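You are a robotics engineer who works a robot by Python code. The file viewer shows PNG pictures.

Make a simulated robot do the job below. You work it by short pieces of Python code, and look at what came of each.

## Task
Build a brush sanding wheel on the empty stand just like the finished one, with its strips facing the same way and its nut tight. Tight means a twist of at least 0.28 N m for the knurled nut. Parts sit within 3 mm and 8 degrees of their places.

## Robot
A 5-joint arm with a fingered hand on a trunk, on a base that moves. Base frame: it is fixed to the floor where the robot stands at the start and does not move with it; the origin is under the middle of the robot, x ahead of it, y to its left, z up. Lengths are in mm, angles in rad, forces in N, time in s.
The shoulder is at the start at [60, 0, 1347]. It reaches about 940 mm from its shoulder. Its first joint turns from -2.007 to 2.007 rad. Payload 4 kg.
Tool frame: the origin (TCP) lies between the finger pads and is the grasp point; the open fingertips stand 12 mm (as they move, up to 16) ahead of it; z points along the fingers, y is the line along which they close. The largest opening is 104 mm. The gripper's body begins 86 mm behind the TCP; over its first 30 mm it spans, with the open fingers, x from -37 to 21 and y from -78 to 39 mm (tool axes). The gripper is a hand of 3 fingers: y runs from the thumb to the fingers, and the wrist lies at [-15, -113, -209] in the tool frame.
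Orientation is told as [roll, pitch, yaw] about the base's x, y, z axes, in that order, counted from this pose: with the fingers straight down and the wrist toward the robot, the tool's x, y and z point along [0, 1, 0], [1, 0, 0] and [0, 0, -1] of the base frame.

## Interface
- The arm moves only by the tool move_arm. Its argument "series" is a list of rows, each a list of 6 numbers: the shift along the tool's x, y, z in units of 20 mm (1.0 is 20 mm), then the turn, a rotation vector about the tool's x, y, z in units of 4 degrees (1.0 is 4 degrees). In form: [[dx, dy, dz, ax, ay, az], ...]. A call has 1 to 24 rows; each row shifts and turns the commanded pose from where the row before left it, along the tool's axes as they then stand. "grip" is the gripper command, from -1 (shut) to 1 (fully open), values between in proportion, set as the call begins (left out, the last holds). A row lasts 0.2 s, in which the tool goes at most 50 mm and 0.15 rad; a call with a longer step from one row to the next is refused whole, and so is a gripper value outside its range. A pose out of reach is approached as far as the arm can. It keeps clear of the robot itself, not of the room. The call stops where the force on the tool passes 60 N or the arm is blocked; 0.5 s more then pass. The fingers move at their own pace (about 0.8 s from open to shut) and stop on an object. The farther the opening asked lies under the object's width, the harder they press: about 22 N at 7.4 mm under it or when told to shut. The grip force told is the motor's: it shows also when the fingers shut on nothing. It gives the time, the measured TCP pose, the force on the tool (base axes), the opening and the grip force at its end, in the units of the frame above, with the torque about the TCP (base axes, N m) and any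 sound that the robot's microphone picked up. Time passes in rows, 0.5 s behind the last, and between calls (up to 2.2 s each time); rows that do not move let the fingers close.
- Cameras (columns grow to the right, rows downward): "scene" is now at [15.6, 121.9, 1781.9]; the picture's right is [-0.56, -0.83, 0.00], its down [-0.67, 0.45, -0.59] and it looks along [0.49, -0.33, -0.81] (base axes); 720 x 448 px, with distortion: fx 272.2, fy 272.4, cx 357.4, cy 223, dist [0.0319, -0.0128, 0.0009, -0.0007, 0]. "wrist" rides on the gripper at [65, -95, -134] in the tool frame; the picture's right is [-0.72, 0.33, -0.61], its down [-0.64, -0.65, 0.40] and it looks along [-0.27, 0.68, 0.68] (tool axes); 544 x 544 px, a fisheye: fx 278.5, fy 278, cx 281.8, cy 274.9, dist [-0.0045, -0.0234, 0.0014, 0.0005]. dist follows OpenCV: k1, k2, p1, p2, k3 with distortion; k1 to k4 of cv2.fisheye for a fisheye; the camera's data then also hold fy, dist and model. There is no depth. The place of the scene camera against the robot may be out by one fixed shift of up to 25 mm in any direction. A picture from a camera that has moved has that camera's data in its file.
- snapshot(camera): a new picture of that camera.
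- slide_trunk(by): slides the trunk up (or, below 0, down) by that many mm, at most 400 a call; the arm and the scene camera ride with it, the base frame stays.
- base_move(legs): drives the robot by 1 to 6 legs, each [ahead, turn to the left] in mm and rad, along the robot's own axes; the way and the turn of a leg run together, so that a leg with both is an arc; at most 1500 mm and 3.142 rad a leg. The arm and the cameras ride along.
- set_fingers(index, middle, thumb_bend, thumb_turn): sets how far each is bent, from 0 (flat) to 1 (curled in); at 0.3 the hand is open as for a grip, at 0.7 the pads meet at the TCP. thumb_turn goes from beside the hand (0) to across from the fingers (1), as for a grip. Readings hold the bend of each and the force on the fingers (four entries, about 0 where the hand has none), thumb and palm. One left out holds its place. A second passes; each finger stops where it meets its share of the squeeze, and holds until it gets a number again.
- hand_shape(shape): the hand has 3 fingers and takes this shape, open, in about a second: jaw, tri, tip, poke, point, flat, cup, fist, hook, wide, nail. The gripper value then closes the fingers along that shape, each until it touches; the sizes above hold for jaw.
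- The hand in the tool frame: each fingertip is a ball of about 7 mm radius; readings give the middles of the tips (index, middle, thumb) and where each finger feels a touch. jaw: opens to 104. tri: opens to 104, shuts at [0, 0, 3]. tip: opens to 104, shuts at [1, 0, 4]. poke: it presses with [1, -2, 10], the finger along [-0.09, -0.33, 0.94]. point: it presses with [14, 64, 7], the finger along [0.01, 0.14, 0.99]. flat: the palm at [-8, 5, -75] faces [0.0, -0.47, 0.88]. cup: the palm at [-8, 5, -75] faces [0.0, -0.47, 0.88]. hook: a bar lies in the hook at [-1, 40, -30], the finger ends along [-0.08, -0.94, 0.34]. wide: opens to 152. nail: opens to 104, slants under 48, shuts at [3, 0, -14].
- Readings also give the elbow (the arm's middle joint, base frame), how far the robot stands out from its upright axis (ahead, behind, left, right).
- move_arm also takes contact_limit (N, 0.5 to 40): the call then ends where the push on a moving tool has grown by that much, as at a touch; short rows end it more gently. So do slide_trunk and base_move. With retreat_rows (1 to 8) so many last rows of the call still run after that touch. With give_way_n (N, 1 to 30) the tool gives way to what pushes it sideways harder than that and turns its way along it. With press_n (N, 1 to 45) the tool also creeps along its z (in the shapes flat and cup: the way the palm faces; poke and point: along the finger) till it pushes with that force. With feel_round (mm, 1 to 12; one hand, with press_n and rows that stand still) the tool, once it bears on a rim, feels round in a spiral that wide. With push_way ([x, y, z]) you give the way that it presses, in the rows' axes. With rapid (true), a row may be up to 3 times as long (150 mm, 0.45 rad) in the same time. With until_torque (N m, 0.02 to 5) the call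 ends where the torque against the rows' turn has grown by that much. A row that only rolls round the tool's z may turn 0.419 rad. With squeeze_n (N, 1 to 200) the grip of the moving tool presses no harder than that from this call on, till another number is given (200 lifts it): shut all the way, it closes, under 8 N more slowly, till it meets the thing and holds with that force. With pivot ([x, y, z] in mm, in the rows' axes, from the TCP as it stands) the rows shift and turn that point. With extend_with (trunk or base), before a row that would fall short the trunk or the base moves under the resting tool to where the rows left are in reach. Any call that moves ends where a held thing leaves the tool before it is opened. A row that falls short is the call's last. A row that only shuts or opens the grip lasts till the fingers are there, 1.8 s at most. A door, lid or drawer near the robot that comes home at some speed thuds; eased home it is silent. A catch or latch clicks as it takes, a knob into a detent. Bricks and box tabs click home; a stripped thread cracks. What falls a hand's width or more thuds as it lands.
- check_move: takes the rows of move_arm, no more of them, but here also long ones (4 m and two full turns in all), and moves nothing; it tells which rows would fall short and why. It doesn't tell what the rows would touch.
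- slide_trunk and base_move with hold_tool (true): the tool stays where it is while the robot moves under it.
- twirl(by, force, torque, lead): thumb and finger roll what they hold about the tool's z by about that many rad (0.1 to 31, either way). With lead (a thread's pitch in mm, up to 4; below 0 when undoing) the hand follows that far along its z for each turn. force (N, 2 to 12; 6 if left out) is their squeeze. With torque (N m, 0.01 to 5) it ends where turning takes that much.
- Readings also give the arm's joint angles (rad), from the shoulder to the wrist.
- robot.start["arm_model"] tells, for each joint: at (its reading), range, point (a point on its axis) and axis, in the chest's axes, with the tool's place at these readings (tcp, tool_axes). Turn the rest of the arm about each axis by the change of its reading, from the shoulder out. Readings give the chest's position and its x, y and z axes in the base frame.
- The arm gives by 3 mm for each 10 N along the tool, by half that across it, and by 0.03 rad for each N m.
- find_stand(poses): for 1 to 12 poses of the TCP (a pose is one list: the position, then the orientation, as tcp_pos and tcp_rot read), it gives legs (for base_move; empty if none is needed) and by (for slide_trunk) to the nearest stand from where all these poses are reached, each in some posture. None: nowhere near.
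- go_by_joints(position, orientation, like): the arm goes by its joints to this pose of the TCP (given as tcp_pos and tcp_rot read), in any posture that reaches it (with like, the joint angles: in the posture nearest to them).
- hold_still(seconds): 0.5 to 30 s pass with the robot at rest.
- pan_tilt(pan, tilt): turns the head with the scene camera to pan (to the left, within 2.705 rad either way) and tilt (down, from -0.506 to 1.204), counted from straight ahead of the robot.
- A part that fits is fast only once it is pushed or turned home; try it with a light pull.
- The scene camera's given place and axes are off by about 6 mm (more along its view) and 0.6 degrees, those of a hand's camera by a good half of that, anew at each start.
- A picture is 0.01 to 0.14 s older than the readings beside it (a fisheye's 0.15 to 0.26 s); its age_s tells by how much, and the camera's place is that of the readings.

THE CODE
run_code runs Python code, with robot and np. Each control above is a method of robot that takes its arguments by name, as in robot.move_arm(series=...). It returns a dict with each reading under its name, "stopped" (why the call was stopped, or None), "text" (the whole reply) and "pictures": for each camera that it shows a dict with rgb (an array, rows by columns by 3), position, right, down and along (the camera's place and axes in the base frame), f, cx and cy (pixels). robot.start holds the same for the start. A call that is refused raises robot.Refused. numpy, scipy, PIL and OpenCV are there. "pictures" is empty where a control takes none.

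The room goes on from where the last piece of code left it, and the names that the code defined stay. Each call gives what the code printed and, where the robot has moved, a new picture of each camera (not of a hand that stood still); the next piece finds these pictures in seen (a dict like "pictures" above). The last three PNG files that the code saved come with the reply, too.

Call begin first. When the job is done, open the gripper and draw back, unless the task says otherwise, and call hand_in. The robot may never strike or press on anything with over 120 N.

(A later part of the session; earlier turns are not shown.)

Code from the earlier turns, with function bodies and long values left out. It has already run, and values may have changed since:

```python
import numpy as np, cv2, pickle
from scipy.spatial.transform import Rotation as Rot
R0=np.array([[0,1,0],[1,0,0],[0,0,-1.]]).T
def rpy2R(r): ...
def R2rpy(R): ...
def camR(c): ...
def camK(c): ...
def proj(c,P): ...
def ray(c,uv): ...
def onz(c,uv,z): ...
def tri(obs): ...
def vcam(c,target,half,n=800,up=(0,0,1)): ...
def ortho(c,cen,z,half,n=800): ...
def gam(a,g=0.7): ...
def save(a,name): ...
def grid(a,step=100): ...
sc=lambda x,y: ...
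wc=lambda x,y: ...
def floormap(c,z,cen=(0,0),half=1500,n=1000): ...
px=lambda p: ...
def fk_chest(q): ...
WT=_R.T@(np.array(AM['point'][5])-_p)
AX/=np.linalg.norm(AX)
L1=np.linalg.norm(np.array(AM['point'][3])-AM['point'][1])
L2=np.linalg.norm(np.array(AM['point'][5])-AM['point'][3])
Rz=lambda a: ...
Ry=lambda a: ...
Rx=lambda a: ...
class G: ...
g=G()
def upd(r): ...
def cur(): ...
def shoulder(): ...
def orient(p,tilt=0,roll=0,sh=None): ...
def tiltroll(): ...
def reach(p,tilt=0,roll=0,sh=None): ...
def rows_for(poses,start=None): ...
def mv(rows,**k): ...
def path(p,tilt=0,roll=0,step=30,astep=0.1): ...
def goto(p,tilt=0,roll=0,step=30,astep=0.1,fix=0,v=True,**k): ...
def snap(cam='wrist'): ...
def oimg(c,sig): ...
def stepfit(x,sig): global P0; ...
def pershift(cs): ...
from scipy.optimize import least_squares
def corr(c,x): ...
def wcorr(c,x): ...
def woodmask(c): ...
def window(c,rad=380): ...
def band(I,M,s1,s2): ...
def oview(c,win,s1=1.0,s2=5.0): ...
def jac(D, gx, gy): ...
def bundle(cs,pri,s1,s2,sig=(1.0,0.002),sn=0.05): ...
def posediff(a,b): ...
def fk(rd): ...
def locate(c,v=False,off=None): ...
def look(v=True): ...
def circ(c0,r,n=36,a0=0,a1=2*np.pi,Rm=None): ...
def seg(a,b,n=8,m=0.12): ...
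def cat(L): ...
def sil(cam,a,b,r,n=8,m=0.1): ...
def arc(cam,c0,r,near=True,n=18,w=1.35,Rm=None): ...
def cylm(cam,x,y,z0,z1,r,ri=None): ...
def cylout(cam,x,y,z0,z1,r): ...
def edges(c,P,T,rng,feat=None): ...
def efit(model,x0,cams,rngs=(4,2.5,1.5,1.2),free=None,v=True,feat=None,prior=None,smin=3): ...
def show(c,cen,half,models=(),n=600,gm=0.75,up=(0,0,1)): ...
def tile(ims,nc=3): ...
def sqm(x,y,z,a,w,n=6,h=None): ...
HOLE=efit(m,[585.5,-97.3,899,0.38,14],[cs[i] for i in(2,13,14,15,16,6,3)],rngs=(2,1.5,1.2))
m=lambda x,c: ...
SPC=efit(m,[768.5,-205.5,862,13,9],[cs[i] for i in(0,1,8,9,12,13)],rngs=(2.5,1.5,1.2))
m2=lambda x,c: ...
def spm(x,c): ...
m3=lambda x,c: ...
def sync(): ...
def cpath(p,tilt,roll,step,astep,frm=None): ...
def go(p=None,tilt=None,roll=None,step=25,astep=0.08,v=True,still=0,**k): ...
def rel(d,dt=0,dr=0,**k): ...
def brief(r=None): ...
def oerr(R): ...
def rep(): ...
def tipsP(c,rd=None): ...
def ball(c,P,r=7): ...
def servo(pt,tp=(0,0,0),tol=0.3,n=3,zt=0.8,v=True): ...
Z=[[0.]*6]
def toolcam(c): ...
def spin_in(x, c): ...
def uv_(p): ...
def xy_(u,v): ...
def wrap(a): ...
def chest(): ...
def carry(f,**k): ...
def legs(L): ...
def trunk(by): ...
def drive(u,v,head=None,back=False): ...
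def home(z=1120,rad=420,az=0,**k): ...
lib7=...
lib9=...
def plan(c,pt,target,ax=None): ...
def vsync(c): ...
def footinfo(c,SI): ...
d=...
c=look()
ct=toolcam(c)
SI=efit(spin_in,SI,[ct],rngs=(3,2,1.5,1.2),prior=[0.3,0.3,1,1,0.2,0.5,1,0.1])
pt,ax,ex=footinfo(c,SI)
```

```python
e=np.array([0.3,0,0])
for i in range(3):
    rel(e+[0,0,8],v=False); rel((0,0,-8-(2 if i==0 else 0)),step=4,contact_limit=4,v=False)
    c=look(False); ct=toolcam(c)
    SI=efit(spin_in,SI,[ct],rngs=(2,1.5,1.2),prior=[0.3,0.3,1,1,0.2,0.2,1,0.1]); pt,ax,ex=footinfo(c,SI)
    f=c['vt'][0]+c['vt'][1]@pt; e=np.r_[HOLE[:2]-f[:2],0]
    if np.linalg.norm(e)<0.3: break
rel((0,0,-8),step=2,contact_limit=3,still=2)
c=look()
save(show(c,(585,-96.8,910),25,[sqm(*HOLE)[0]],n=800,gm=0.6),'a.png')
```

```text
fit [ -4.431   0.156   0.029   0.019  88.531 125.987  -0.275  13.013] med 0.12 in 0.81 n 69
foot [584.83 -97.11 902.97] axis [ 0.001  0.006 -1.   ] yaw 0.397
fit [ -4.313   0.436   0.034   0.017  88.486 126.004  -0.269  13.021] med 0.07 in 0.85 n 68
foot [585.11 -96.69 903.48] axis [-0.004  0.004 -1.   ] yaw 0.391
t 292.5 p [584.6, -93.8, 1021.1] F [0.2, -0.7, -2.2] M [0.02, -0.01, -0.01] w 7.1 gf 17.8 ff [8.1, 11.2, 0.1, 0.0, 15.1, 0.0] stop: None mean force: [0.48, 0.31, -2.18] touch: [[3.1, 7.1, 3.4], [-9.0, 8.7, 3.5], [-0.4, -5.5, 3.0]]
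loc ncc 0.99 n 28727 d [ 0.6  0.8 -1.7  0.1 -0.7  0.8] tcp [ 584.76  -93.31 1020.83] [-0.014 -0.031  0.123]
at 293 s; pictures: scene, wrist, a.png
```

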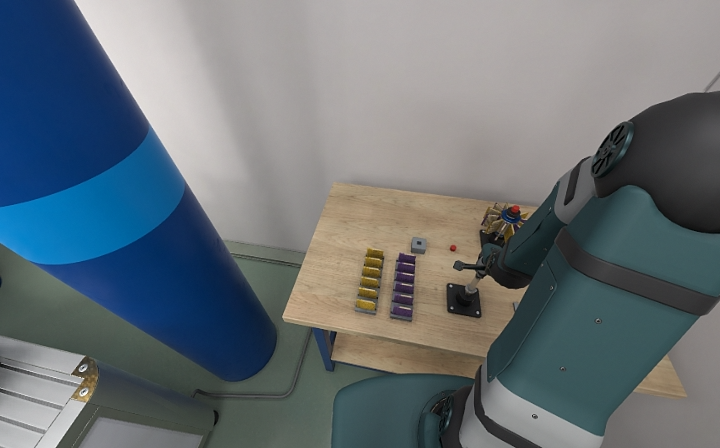

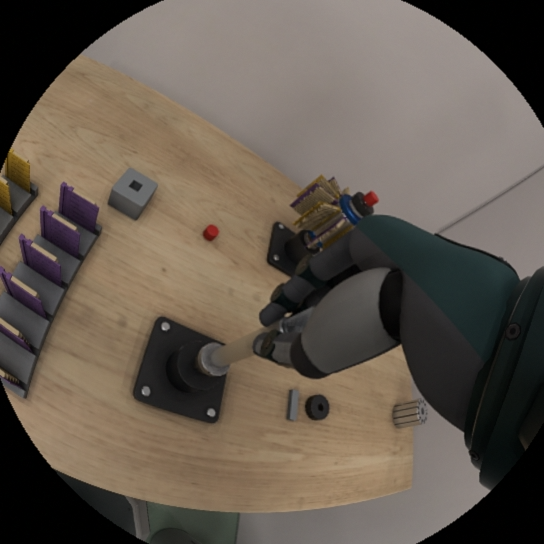

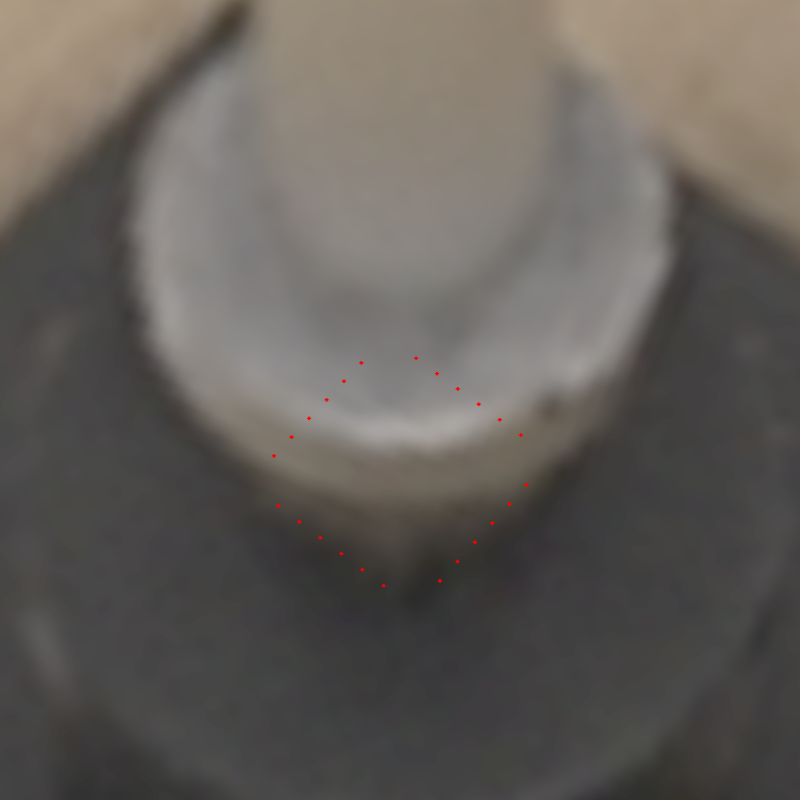

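```python
rel((0,0,-20),step=3,contact_limit=5,still=2)
rel((0,0,-9),step=1.5,contact_limit=6,still=2)
c=look(); ct=toolcam(c)
print('collar top z',c['vt'][0][2]-88.5)
save(show(c,(585,-96.8,910),35,[circ((585,-96.8,906.5),15)[0]],n=800,gm=0.6),'a.png')
```

```text
t 295.0 p [585.1, -94.6, 1001.4] F [0.1, -1.1, -2.6] M [0.03, -0.01, 0.03] w 7.1 gf 18.3 ff [8.3, 11.3, 0.1, 0.0, 15.1, 0.0] stop: None mean force: [-0.2, -0.07, -2.39] touch: [[3.1, 7.4, 3.0], [-9.1, 9.3, 4.6], [-1.1, -5.7, 2.7]]
t 296.9 p [585.0, -93.8, 996.2] F [-0.1, 0.2, -1.6] M [-0.04, 0.0, 0.01] w 7.0 gf 17.3 ff [8.2, 12.1, 0.0, 0.1, 16.3, 0.0] stop: stopped in row 7: the force on the tool changed by as much as was asked; the commanded pose now lies on the row's line, as far along as the tool got touch: [[2.0, 6.4, 2.4], [-8.8, 9.2, 4.1], [-1.8, -4.4, 3.3]] stopped in row 7: the force on the tool changed by as much as was asked; the commanded pose now lies on the row's line, as far along as the tool got
loc ncc 0.99 n 29843 d [-0.3  0.4 -1.  -0.1 -0.   1.9] tcp [584.51 -92.77 995.92] [-0.013 -0.031  0.123]
collar top z 907.4162168427458
at 297 s; pictures: scene, wrist, a.png
```

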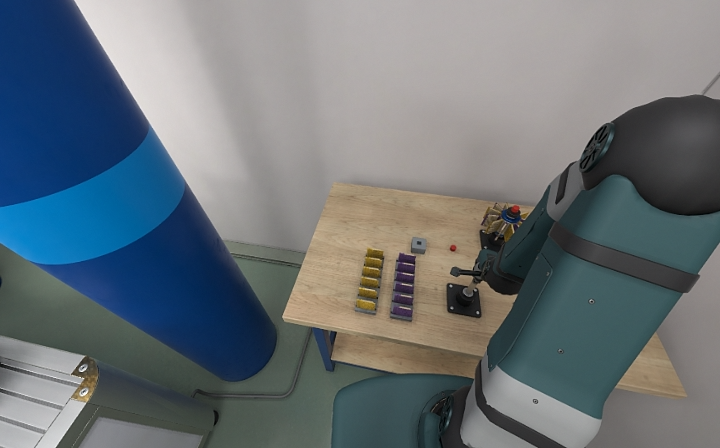

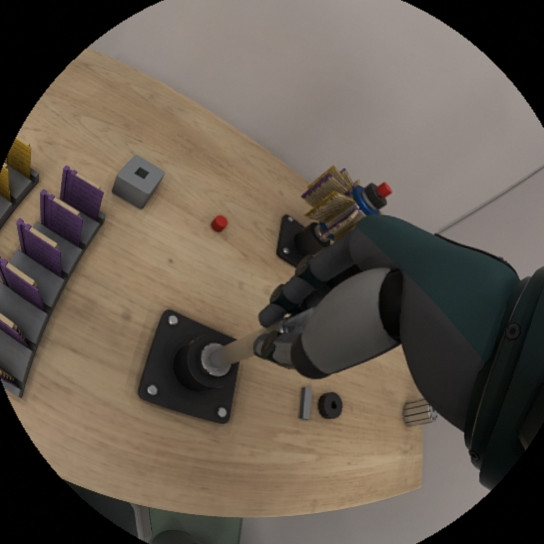

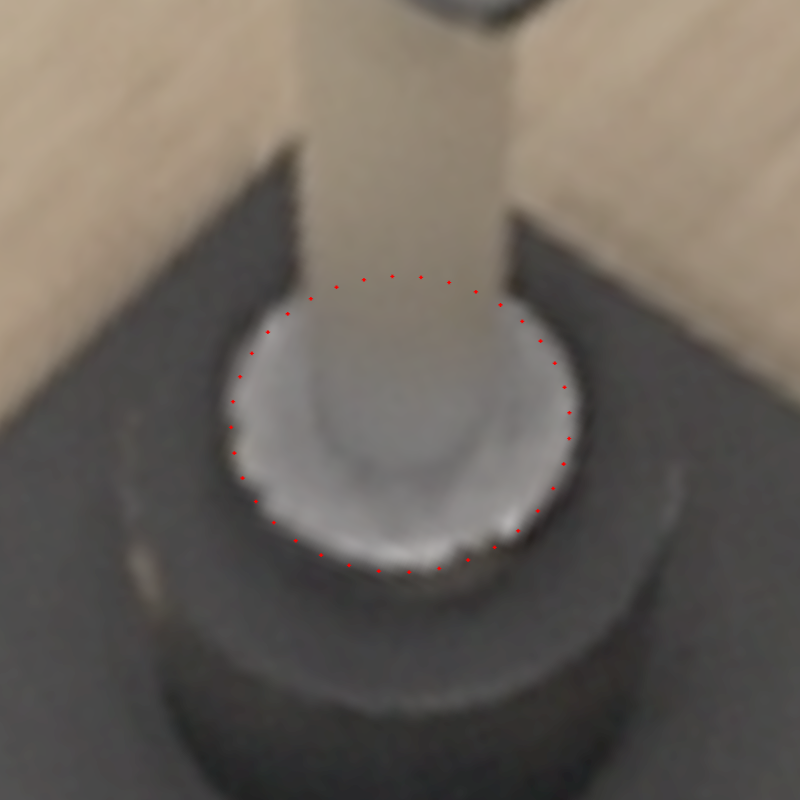

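```python
lib7=lib7.replace("g.cmd=[g.cmd[0]+cur()[0]-before,g.cmd[1],g.cmd[2]]; break","e_=st[min(i+23,len(st)-1)]; D_=e_[0]-g.cmd[0]; u_=float(np.clip((cur()[0]-before)@D_/max(D_@D_,1e-9),0,1)); g.cmd=[g.cmd[0]+u_*D_,g.cmd[1]+u_*(e_[1]-g.cmd[1]),g.cmd[2]+u_*(e_[2]-g.cmd[2])]; break")
lib7=lib7.replace("'stop:',r['stopped'],*[f'{k}: {v}' for k,v in r.items() if k not in robot.start and","'stop:',(r['stopped'] or '')[:70],*[f'{k}: {v}' for k,v in r.items() if k not in robot.start and not k.startswith('stopped') and")
exec(lib7); open('lib7.py','w').write(lib7)
rel((0,0,-2),step=1,still=2)
rel((0,0,1.5),v=False)
mv(Z*4,grip=-0.2); brief()
rel((0,0,70),v=False,step=15)
V=[]
for p,t in [((590,-90,1070),0),((570,-170,1050),0.0),((620,-200,1010),0.45),((700,-180,1070),0.0)]:
    go(p,t,0,v=False); V.append(look())
def spm2(x,c):
    b=np.array([x[0],x[1],x[4]]); t=np.array([x[2],x[3],x[5]]); ax=(t-b)/np.linalg.norm(t-b); s_=t-ax*x[6]
    return cat([sil(c,b+ax*8,s_,x[7],12),sil(c,s_,t,x[8],5),circ(t,x[9],16),arc(c,s_,x[7]),arc(c,b,15)])
SP2=efit(spm2,[585,-96.8,585,-96.8,907.5,1033,25,7.9,6,5],V[1:],rngs=(3,2,1.5,1.2))
save(tile([show(c,(585,-96.8,1010),40,[spm2(SP2,c)[0]]) for c in V[1:]]+[show(c,(585,-96.8,930),40,[spm2(SP2,c)[0]]) for c in V[1:]]),'a.png')
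```

```text
t 298.3 p [585.0, -93.6, 996.0] F [-0.9, 0.7, 2.8] M [0.0, 0.0, 0.0] w 6.8 gf 18.1 ff [8.4, 11.6, 0.0, 0.0, 16.5, 0.0] stop:  mean force: [-0.92, -0.05, 2.59] touch: [[2.8, 5.4, 2.2], [-9.3, 8.6, 3.7], [-3.1, -5.2, 3.2]]
t 300.7 p [584.0, -92.8, 996.3] F [0.3, -0.3, -0.5] M [-0.02, 0.0, -0.03] w 42.7 gf 0.0 ff [0.0, 0.0, 0.1, 0.1, 0.0, 0.0] stop:  mean force: [0.19, 0.32, 0.5]
loc ncc 0.98 n 25743 d [-0.1  0.7 -0.4 -0.2 -0.8  0.7] tcp [ 591.19  -92.41 1069.  ] [ 0.002 -0.     0.102]
Traceback (most recent call last):
  File "code35", line 11, in <module>
    go(p,t,0,v=False); V.append(look())
    ~~^^^^^^^^^^^^^^^
AssertionError: ('reach', (np.float64(272.637980238289), np.float64(272.3440499300669), np.float64(12.656489880803747), np.float64(698.0655092461351)))
at 303 s; pictures: scene, wrist
```

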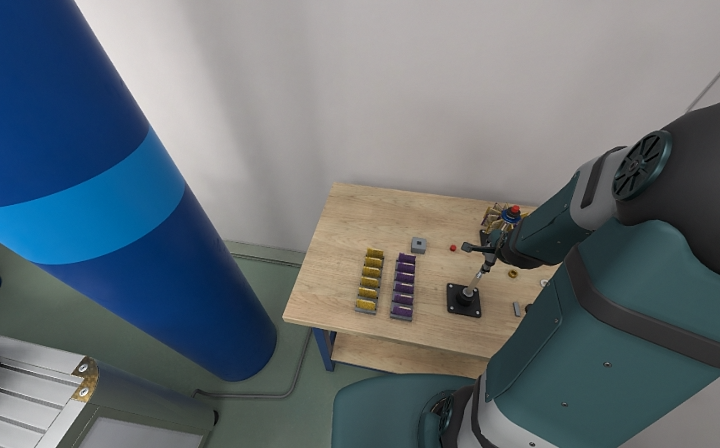

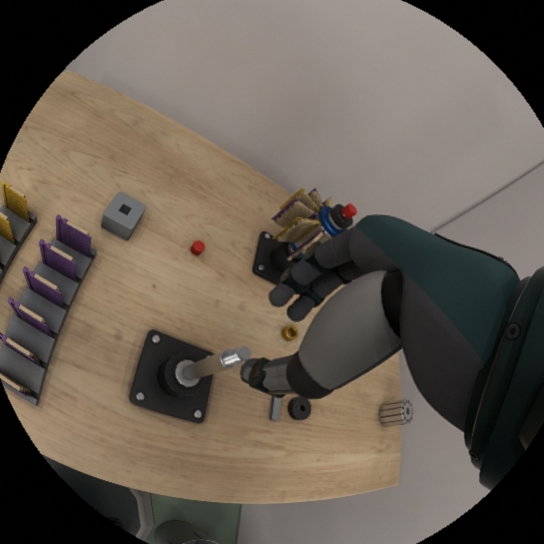

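```python
lib10=r'''
OBS={'spindle':[(585,-96.8,9,1034),(585,-96.8,26,908)],'model':[(874.6,-118.3,76,992),(874.6,-118.3,31,1003),(874.6,-118.3,21,1041)],'hub':[(784.5,-526,30,911)],'holder':[(695,111.6,31,884)]}
def body(p,t,ro,w=None,sh=None):
    sh=shoulder() if sh is None else sh; R=orient(p,t,ro,sh); p=np.array(p,float); w=g.r['gripper_width'] if w is None else w; h=w/2+7
    T=lambda a:p+R@np.array(a,float); W=T(WT); d=W-sh; D=min(np.linalg.norm(d),L1+L2-1e-3); hz=np.r_[d[:2],0]/np.hypot(*d[:2]); el=np.arctan2(d[2],np.hypot(*d[:2]))+np.arccos((L1**2+D*D-L2**2)/(2*L1*D))
    E=sh+L1*(np.cos(el)*hz+[0,0,np.sin(el)])
    return {'fing':(T((-2.5,h,-6)),T((-2.5,max(h,30)+8,-50)),17),'thumb':(T((0,-h,2)),T((0,-max(h,20)-10,-45)),11),'palm':(T((-5,-25,-85)),T((-5,25,-70)),30),'hand':(T((-10,-35,-105)),W,46),'cam':(T((62,-97,-138)),T((20,-80,-160)),26),'fore':(W,E,58),'upper':(E,sh,72)}
def clear(p,t,ro,skip=(),w=None,sh=None):
    out=[]
    for k,(a,b,r) in body(p,t,ro,w,sh).items():
        P=a+np.linspace(0,1,25)[:,None]*(b-a)
        if k not in('fing','thumb'): out.append((P[:,2].min()-r-850,k,'table'))
        for n,L in OBS.items():
            if n in skip: continue
            for x,y,rr,zt in L:
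                out.append((np.hypot(np.maximum(np.hypot(P[:,0]-x,P[:,1]-y)-rr,0),np.maximum(P[:,2]-zt,0)).min()-r,k,n))
    return min(out)
def pclear(p,t=None,ro=None,skip=()):
    t=g.cmd[1] if t is None else t; ro=g.cmd[2] if ro is None else ro
    st=cpath(p,t,ro,10,0.05)[1]; rr=[reach(*s_)[0] for s_ in st]
    return min(clear(*s_,skip) for s_ in st),min(rr),max(rr)
def sgo(p,t=None,ro=None,skip=(),m=8,v=False,**k):
    cl,r0,r1=pclear(p,t,ro,skip); assert cl[0]>m and r0>275,(cl,r0)
    return go(p,t,ro,v=v,**k)
'''
exec(lib10); open('lib10.py','w').write(lib10)
trunk(130); print(g.cmd,cur()[0])
V=V[:1]
for p,t in [((590,-170,1100),0.0),((590,-180,1050),0.0),((640,-210,1010),0.4),((690,-200,1090),0.0)]:
    sgo(p,t,0); V.append(look())
def spm2(x,c):
    b=np.array([x[0],x[1],x[4]]); t=np.array([x[2],x[3],x[5]]); ax=(t-b)/np.linalg.norm(t-b); s_=t-ax*x[6]
    return cat([sil(c,b+ax*8,s_,x[7],12),sil(c,s_,t,x[8],5),circ(t,x[9],16),arc(c,s_,x[7]),arc(c,b,15)])
SP2=efit(spm2,[585,-96.8,585,-96.8,907.5,1033,25,7.9,6,5],V[1:4],rngs=(3,2,1.5,1.2))
save(tile([show(c,(585,-96.8,1020),25,[spm2(SP2,c)[0]],n=450) for c in V[:4]]+[show(c,(585,-96.8,920),40,[spm2(SP2,c)[0]],n=450) for c in V[:4]],4),'a.png')
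```

```text
trunk [135.4, -183.2, 1376.0] None
[array([ 591.366,  -89.212, 1199.371]), np.float64(0.0), np.float64(0.0)] [ 591.5  -92.2 1199.1]
loc ncc 0.98 n 24637 d [-2.  -1.3 -0.6 -0.6 -1.1 -0.7] tcp [ 589.53 -174.63 1100.45] [-0.001 -0.001 -0.095]
loc ncc 0.99 n 28711 d [-0.6  1.1 -0.4 -0.2 -2.2  0.4] tcp [ 589.45 -184.94 1049.58] [-0.002  0.    -0.12 ]
loc ncc 0.98 n 21190 d [ 0.   0.9 -0.5 -0.1  0.4 -0.2] tcp [ 639.85 -214.76 1010.74] [ 0.004 -0.398 -0.178]
loc ncc 0.98 n 29089 d [-0.7 -0.5  0.2  0.9 -1.5  2.6] tcp [ 689.38 -205.9  1089.66] [ 0.    -0.003 -0.14 ]
fit [ 584.597  -97.125  584.426  -97.18   909.241 1033.386   23.91     7.992    5.877    4.925] med 0.18 in 0.80 n 258
at 314 s; pictures: scene, wrist, a.png
```

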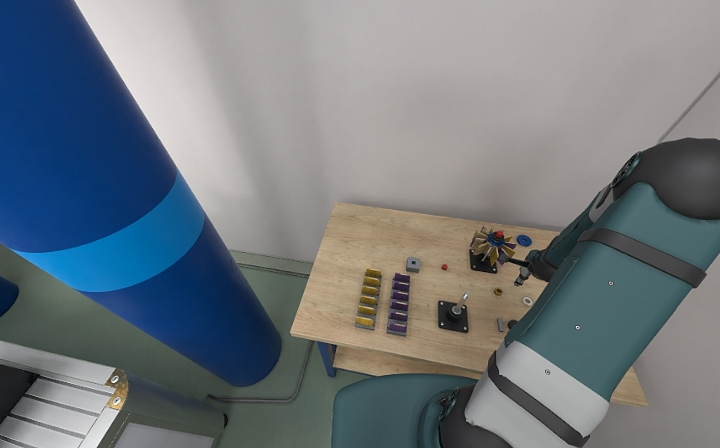

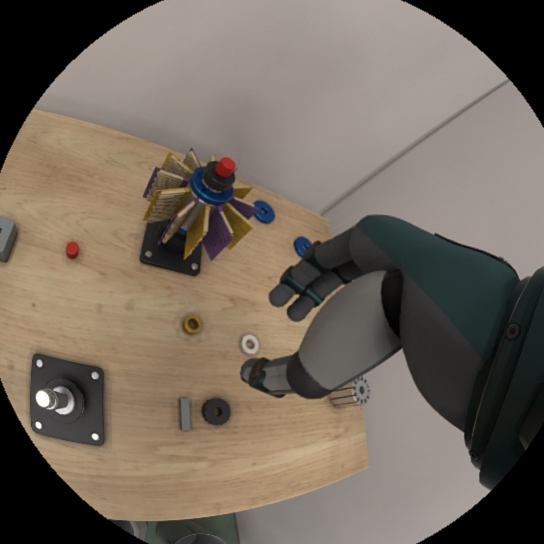

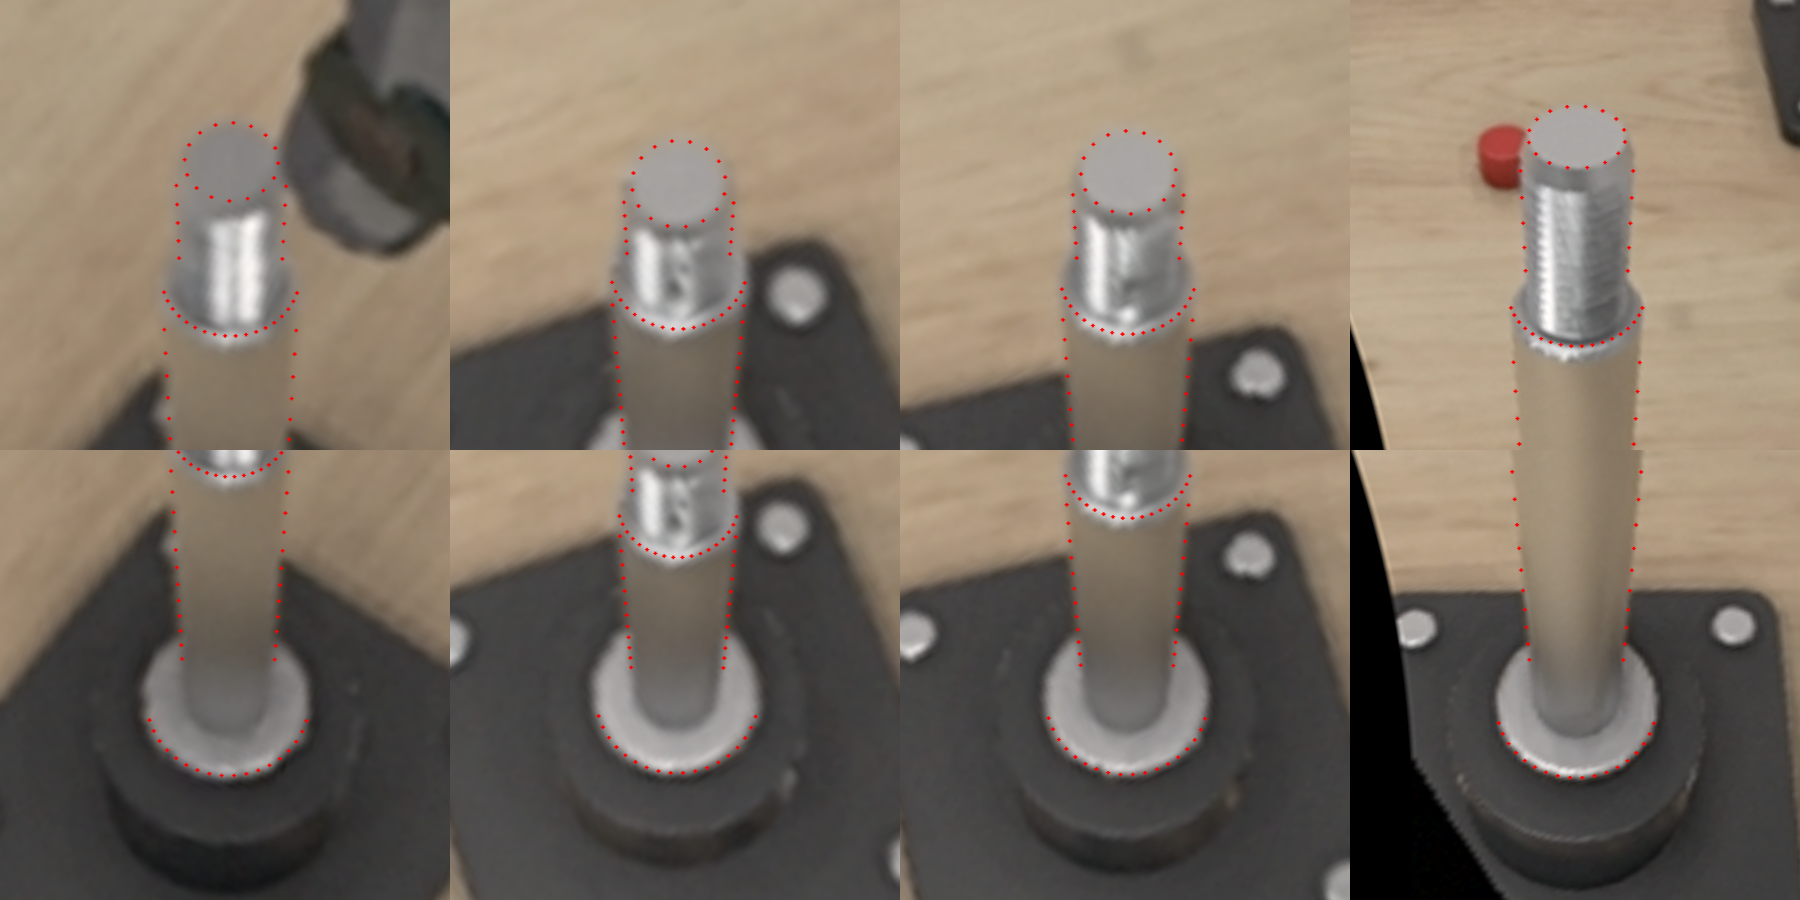

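```python
lib11=r'''
def lean(beta):
    def f(x):
        B=Ry(-x[0])@R0@Rot.from_rotvec(AX*x[1]).as_matrix(); return [B[2,1],B[2,0]-np.sin(beta)]
    return least_squares(f,[0.1,1.5*beta]).x
def gripv(w): return float(np.clip(w/52.-1,-1,1))
def down_to(pt,target,tol=0.35,n=3,up=8,lim=4,ax=None,v=True):
    """hand is above: descend so that tool point pt is at target; corrections are made on the way up"""
    target=np.array(target,float); c=look(False); d,_=plan(c,pt,target+[0,0,up],ax); assert np.linalg.norm(d[:2])<15,d
    for i in range(n):
        r=rel(d[:3],d[3],d[4],v=False,step=15,**({'contact_limit':lim} if d[2]<-1 else {}))
        if r['stopped']: return look(False)
        r=rel((0,0,-up),v=False,step=4,contact_limit=lim); c=look(False)
        e=target-(c['vt'][0]+c['vt'][1]@np.array(pt,float))
        if v: print('  err',e.round(2),'ncc %.2f'%c['ncc'])
        if r['stopped'] or (np.hypot(*e[:2])<tol and abs(e[2])<0.8): break
        d,_=plan(c,pt,target+[0,0,up],None)
    return c
Z=[[0.]*6]
'''
exec(lib11); open('lib11.py','w').write(lib11)
for b in (0.3,0.45,0.5,0.6,0.8): 
    t,ro=lean(b); R=orient((770,-206,861),t,ro); print(b,t,ro,R2rpy(R),reach((770,-206,861),t,ro)[:3],clear((770,-206,861),t,ro,w=45))
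t,ro=lean(0.5)
upd(robot.hand_shape(shape='tip')); mv(Z*3,grip=gripv(44))
sgo((745,-215,1060),t,ro); sgo((768,-206,930),t,ro); c=look(); vsync(c)
m=lambda x,c:cylm(c,x[0],x[1],850,x[2],x[3],x[4])
S2=efit(m,SPC,[c],free=[0,1],rngs=(2,1.5,1.2))
save(show(c,(770,-206,900),70,[m(SPC,c)[0]]+[ball(c,P) for P in tipsP(c)],n=900),'a.png')
```

```text
0.3 0.057143303107937846 0.47482446814295337 [ 0.3   -0.    -0.519] (np.float64(553.908235460851), np.float64(452.43585536551757), np.float64(-319.5561454439985)) (np.float64(40.38418683822047), 'fing', 'model')
0.45 0.12249081849207674 0.676405438325612 [ 0.45   0.    -0.676] (np.float64(548.0049089498386), np.float64(435.10777866284553), np.float64(-333.15251939645486)) (np.float64(41.85646935227044), 'palm', 'table')
0.5 0.14842699087381223 0.7371281004707656 [ 0.5   -0.    -0.721] (np.float64(546.4672660806369), np.float64(428.916981332308), np.float64(-338.6099467269473)) (np.float64(40.03365163931346), 'palm', 'table')
0.6 0.2053690257125424 0.8493702320334894 [ 0.6 -0.  -0.8] (np.float64(544.4869220440108), np.float64(416.3921846406127), np.float64(-350.8326621726926)) (np.float64(35.95028070454839), 'palm', 'table')
0.8 0.33499230495538346 1.041896002357324 [ 0.8   0.   -0.92] (np.float64(546.3395244183774), np.float64(392.4806130930634), np.float64(-380.06031664433465)) (np.float64(26.182689199929428), 'palm', 'table')
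loc ncc 0.98 n 33585 d [ 1.  -1.  -0.7 -0.8  0.9  1.2] tcp [ 767.78 -213.69  929.04] [ 0.502  0.004 -0.735]
fit [ 769.699 -206.237  862.416   13.124    8.259] med 0.23 in 0.69 n 75
at 322 s; pictures: scene, wrist, a.png
```

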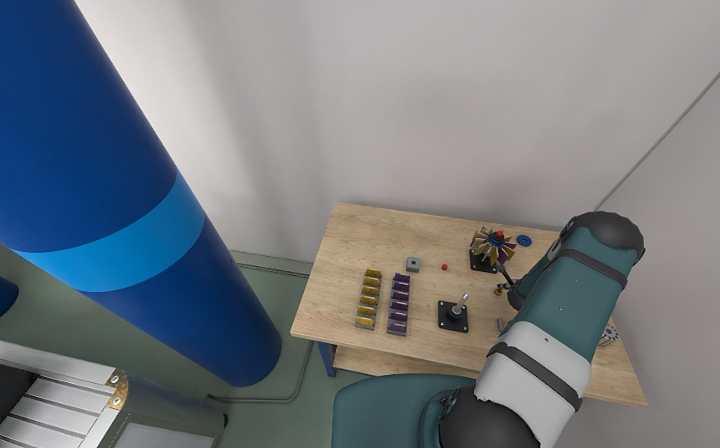

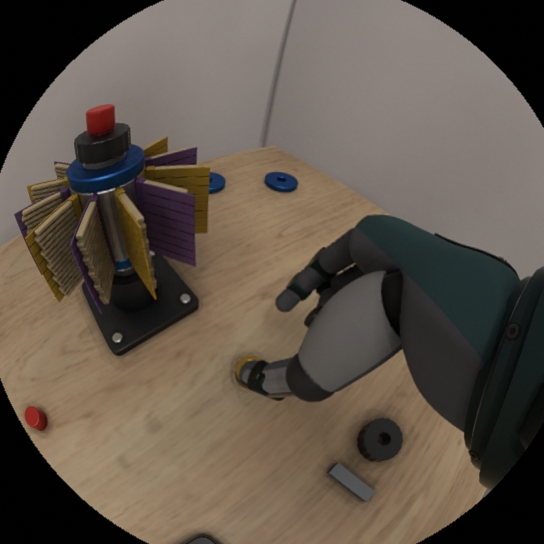

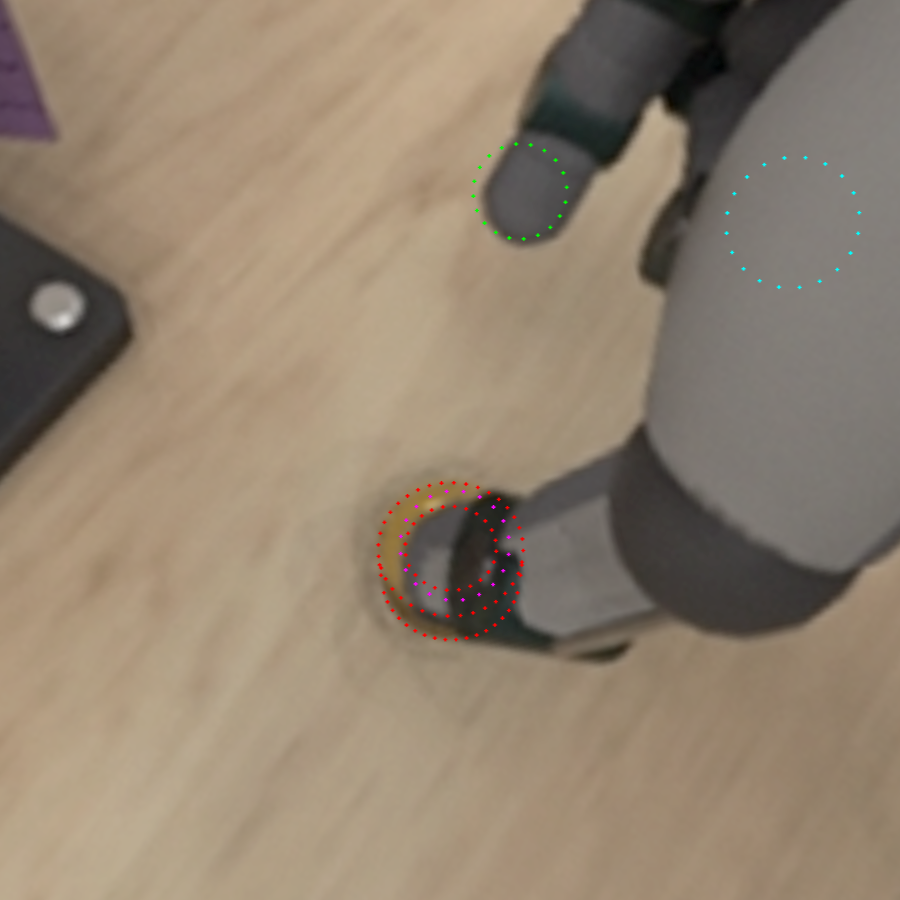

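```python
GP=np.array([-0.8,0,3.2])
c=down_to(GP,(769.8,-206.1,859.0))
a=show(c,(770,-206,865),45,[m(SPC,c)[0]]+[ball(c,P) for P in tipsP(c)],n=700)
mv(Z*8,grip=-1,squeeze_n=5); brief()
mv(Z*4,grip=-1,squeeze_n=9); brief(); print(g.r['fingertips'])
c=look(); cg=c
save(tile([a,show(c,(770,-206,865),45,[m(SPC,c)[0]],n=700)],2),'a.png')
```

```text
err [ 0.8  -1.06  0.67] ncc 0.98
  err [-1.57  0.2  -1.  ] ncc 0.98
  err [ 0.36 -0.21 -0.33] ncc 0.98
t 334.1 p [767.1, -206.1, 862.5] F [-0.7, 0.0, 0.3] M [0.02, 0.0, 0.01] w 19.6 gf 3.1 ff [3.2, 0.0, 0.0, 0.0, 3.9, 0.1] stop:  mean force: [-0.03, 0.08, 0.71] touch: [[-0.8, 11.5, 4.5], None, [-0.1, -15.3, 5.2]]
t 335.0 p [767.1, -206.1, 862.5] F [0.1, -0.2, 0.7] M [-0.02, -0.01, -0.02] w 20.8 gf 3.6 ff [4.3, 0.0, 0.1, 0.0, 5.2, 0.0] stop:  mean force: [-0.11, 0.33, 0.49] touch: [[0.0, 11.1, 4.2], None, [-0.4, -16.3, 4.3]]
[[0.2, 15.9, 4.1], [-8.1, -2.7, -55.2], [-0.5, -19.9, 3.0]]
loc ncc 0.98 n 26015 d [ 1.   0.7 -2.   0.8 -0.5 -0.1] tcp [ 768.82 -206.59  862.37] [ 0.5    0.002 -0.722]
at 336 s; pictures: scene, wrist, a.png
```

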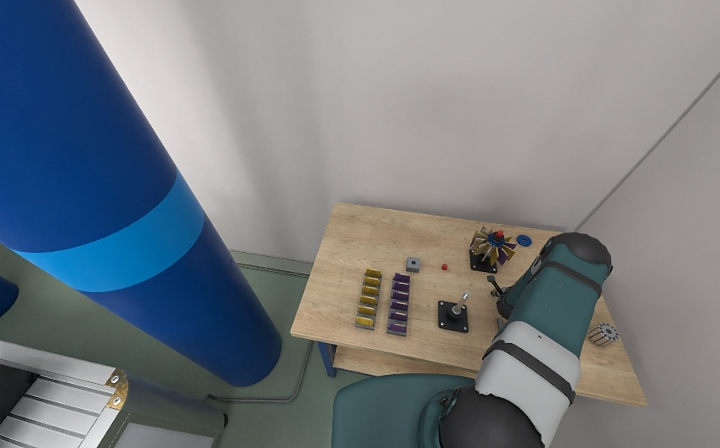

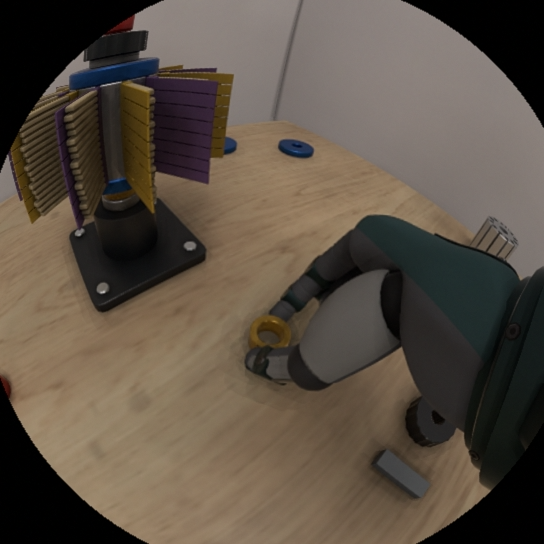

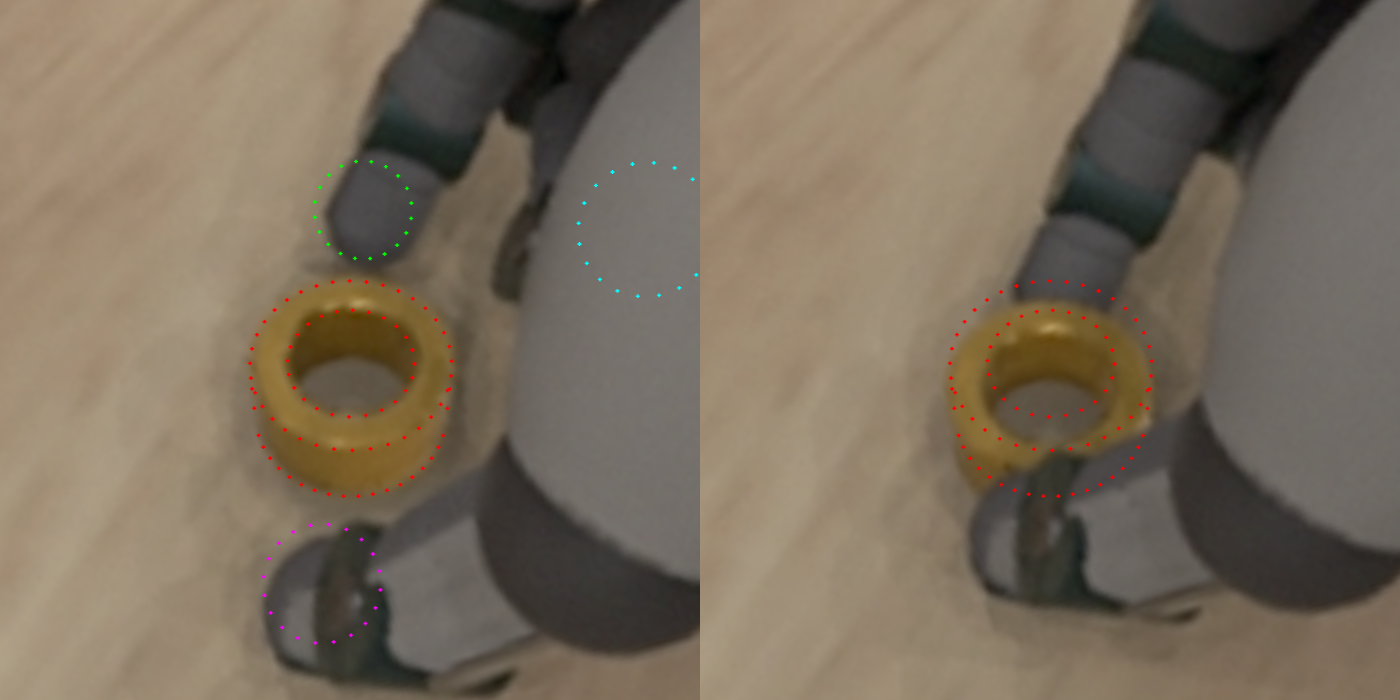

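```python
lib12=r'''
def ringm(ro,ri,h,bottom=True):
    # x: top centre (3), lean about world x,y
    def f(x,c):
        Q=Rot.from_rotvec([x[3],x[4],0]).as_matrix(); t=np.array(x[:3]); b=t-Q[:,2]*h
        L=[circ(t,ro,40,Rm=Q),circ(t,ri,30,Rm=Q)]
        if bottom: L+=[arc(c,b,ro,True,14,Rm=Q),arc(c,b,ri,False,8,0.8,Rm=Q)]
        return cat(L)
    return f
def to_tool(c,x):
    p,R=c['vt']; Q=Rot.from_rotvec([x[3],x[4],0]).as_matrix(); return R.T@(np.array(x[:3])-p),R.T@Q[:,2]
def from_tool(c,pt,ax):
    p,R=c['vt']; a=R@ax; return np.r_[p+R@pt,-a[1],a[0]]
def refit(c,model,pt,ax,prior=(1,1,0.15,0.03,0.03),rngs=(2,1.5,1.2)):
    x=efit(model,from_tool(c,pt,ax),[c],rngs=rngs,prior=prior); return (x,)+to_tool(c,x)
'''
exec(lib12); open('lib12.py','w').write(lib12)
mv(Z*6,grip=-1,squeeze_n=9); brief()
c=look()
rm=ringm(13.1,8.3,12.4)
x=efit(rm,[767,-204,862.4,0,0],[c],free=[0,1],rngs=(4,2.5,1.5,1.2)); pt,ax=to_tool(c,x); print(pt,ax)
a=show(c,x[:3],25,[rm(x,c)[0]],n=700)
rel((0,0,30),step=8); c=look()
x,pt,ax=refit(c,rm,pt,ax); print(pt,ax)
save(tile([a,show(c,x[:3],25,[rm(x,c)[0]],n=700)],2),'a.png')
```

```text
t 336.8 p [767.1, -206.1, 862.5] F [1.1, -0.2, 0.6] M [0.02, 0.01, 0.01] w 20.9 gf 4.4 ff [4.3, 0.0, 0.0, 0.0, 5.4, 0.0] stop:  mean force: [0.38, -0.24, 0.51] touch: [[0.7, 11.1, 4.6], None, [0.4, -16.0, 4.6]]
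loc ncc 0.98 n 26140 d [ 1.   0.7 -1.9  0.8 -0.8 -0.2] tcp [ 768.8  -206.57  862.35] [ 0.501  0.002 -0.722]
fit [ 767.251 -203.656  862.4      0.       0.   ] med 0.26 in 0.70 n 87
[ 1.043 -3.084  0.517] [ 0.48  -0.002 -0.877]
t 338.5 p [766.4, -205.8, 893.5] F [-0.1, 1.4, 0.2] M [0.02, 0.01, -0.02] w 20.8 gf 4.4 ff [3.9, 0.0, 0.0, 0.0, 3.9, 0.1] stop:  touch: [[0.0, 12.6, 4.4], None, [0.9, -14.4, 2.9]]
loc ncc 0.98 n 30441 d [ 0.4 -0.4 -0.9  2.5 -2.   1.4] tcp [ 768.7  -206.94  891.94] [ 0.5    0.002 -0.722]
fit [ 767.676 -204.426  892.002   -0.011    0.023] med 0.25 in 0.78 n 89
[ 1.087 -2.43   0.533] [ 0.5    0.008 -0.866]
at 339 s; pictures: scene, wrist, a.png
```

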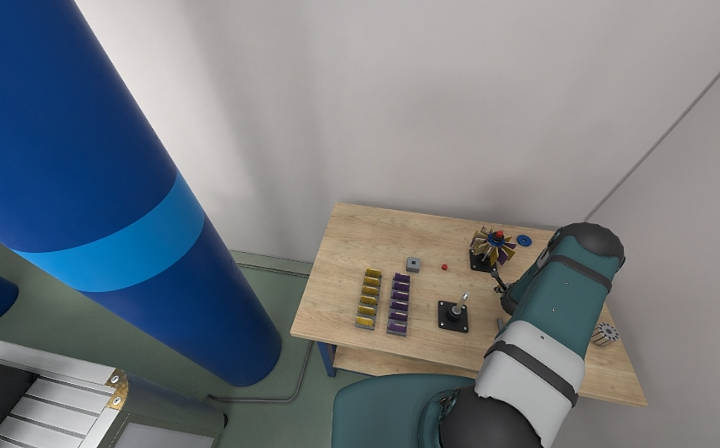

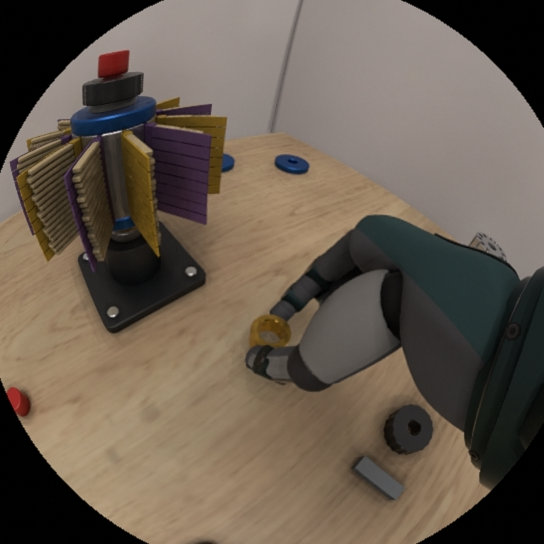

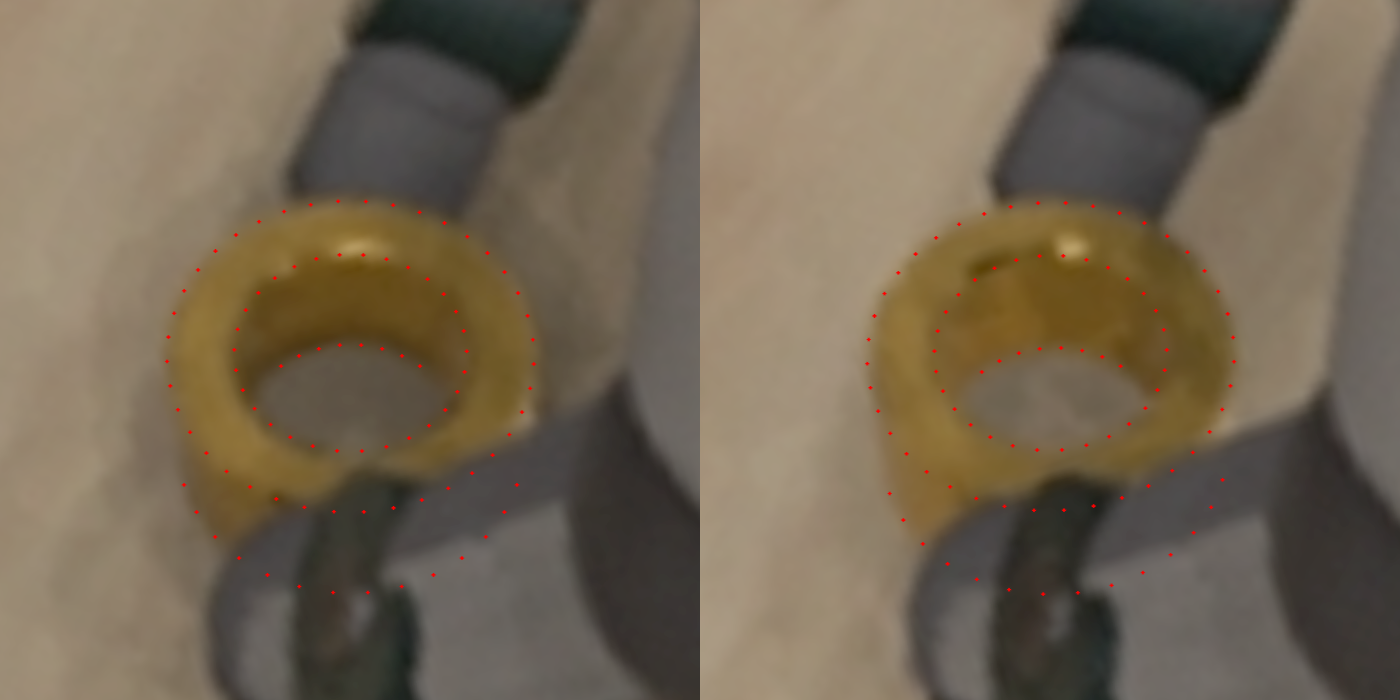

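```python
SX=np.array([584.5,-97.15])
vsync(c)
sgo((750,-215,1075)); c=look(False)
d,_=plan(c,pt,np.r_[SX,1075]); sgo(g.cmd[0]+d[:3]); c=look()
x,pt,ax=refit(c,rm,pt,ax); print(pt,ax)
c=down_to(pt,np.r_[SX,1050],ax=ax,tol=0.5)
x,pt,ax=refit(c,rm,pt,ax); print(pt,ax)
a=show(c,x[:3],30,[rm(x,c)[0],spm2(SP2,c)[0]],n=700)
rel((0,0,-25),step=4,contact_limit=2.5); c=look()
x,pt,ax=refit(c,rm,pt,ax); print(pt,ax)
save(tile([a,show(c,x[:3],30,[rm(x,c)[0],spm2(SP2,c)[0]],n=700)],2),'a.png')
```

```text
Traceback (most recent call last):
  File "code40", line 5, in <module>
    d,_=plan(c,pt,np.r_[SX,1075]); sgo(g.cmd[0]+d[:3]); c=look()
                                   ~~~^^^^^^^^^^^^^^^^
AssertionError: ('reach', (np.float64(275.57121416557015), np.float64(245.44049165068432), np.float64(-125.29349198963564), np.float64(698.0655092461351)))
at 342 s; pictures: scene, wrist
```

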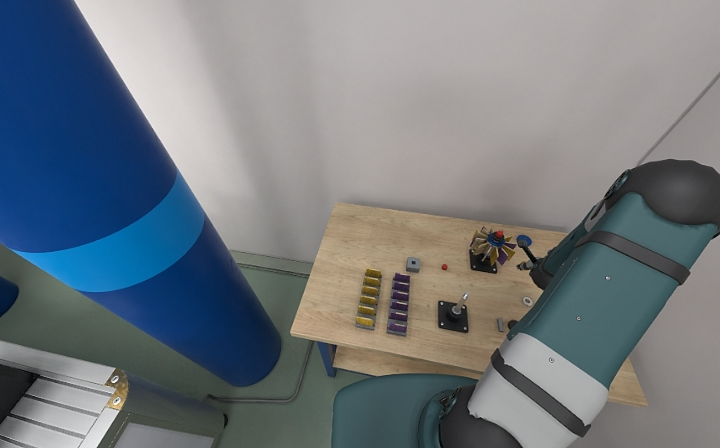

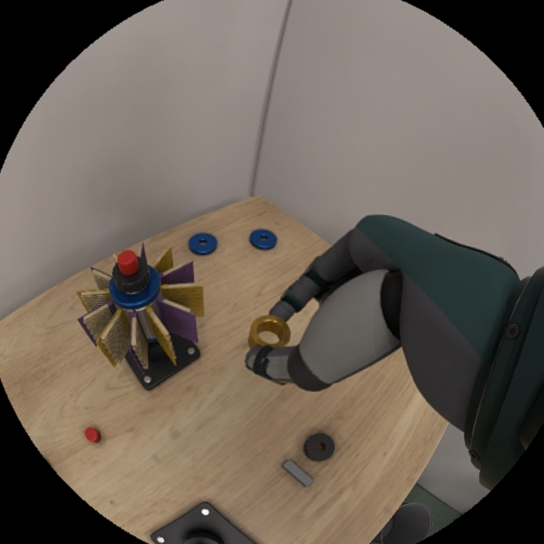

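```python
trunk(60); c=look(False); vsync(c)
d,_=plan(c,pt,np.r_[SX,1075]); sgo(g.cmd[0]+d[:3]); c=look(); vsync(c)
x,pt,ax=refit(c,rm,pt,ax); print(pt,ax)
c=down_to(pt,np.r_[SX,1050],ax=ax,tol=0.5)
x,pt,ax=refit(c,rm,pt,ax); print(pt,ax)
a=show(c,x[:3],30,[rm(x,c)[0],spm2(SP2,c)[0]],n=700)
rel((0,0,-25),step=4,contact_limit=2.5); c=look()
x,pt,ax=refit(c,rm,pt,ax); print(pt,ax)
save(tile([a,show(c,x[:3],30,[rm(x,c)[0],spm2(SP2,c)[0]],n=700)],2),'a.png')
```

```text
trunk [135.0, -182.4, 1435.9] None
loc ncc 0.99 n 22582 d [-0.7 -0.5 -1.1  2.4  0.4  1.4] tcp [ 582.54  -99.16 1074.6 ] [ 0.501  0.001 -0.523]
fit [ 580.552  -96.491 1074.616   -0.008    0.007] med 0.18 in 0.82 n 88
[ 1.16  -3.051  0.623] [ 0.489  0.002 -0.872]
  err [-2.23  0.35  0.18] ncc 0.99
  err [-0.23 -0.3   0.17] ncc 0.99
fit [ 584.82   -96.858 1049.814    0.001    0.005] med 0.15 in 0.80 n 92
[ 1.183 -2.967  0.659] [ 0.49   0.007 -0.872]
t 353.0 p [586.5, -98.3, 1025.9] F [-0.1, 0.1, -0.5] M [0.0, 0.01, 0.0] w 19.5 gf 4.3 ff [4.1, 0.1, 0.0, 0.0, 4.1, 0.0] stop:  touch: [[0.1, 11.6, 3.1], None, [0.8, -13.8, 3.0]]
loc ncc 0.99 n 26820 d [-0.1 -1.4  0.   1.6 -0.7  1.8] tcp [ 586.34  -99.18 1025.12] [ 0.51  -0.002 -0.53 ]
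fit [ 584.513  -96.513 1025.122   -0.02     0.028] med 0.32 in 0.64 n 87
[ 1.203 -2.929  0.665] [ 0.515  0.016 -0.857]
at 354 s; pictures: scene, wrist, a.png
```

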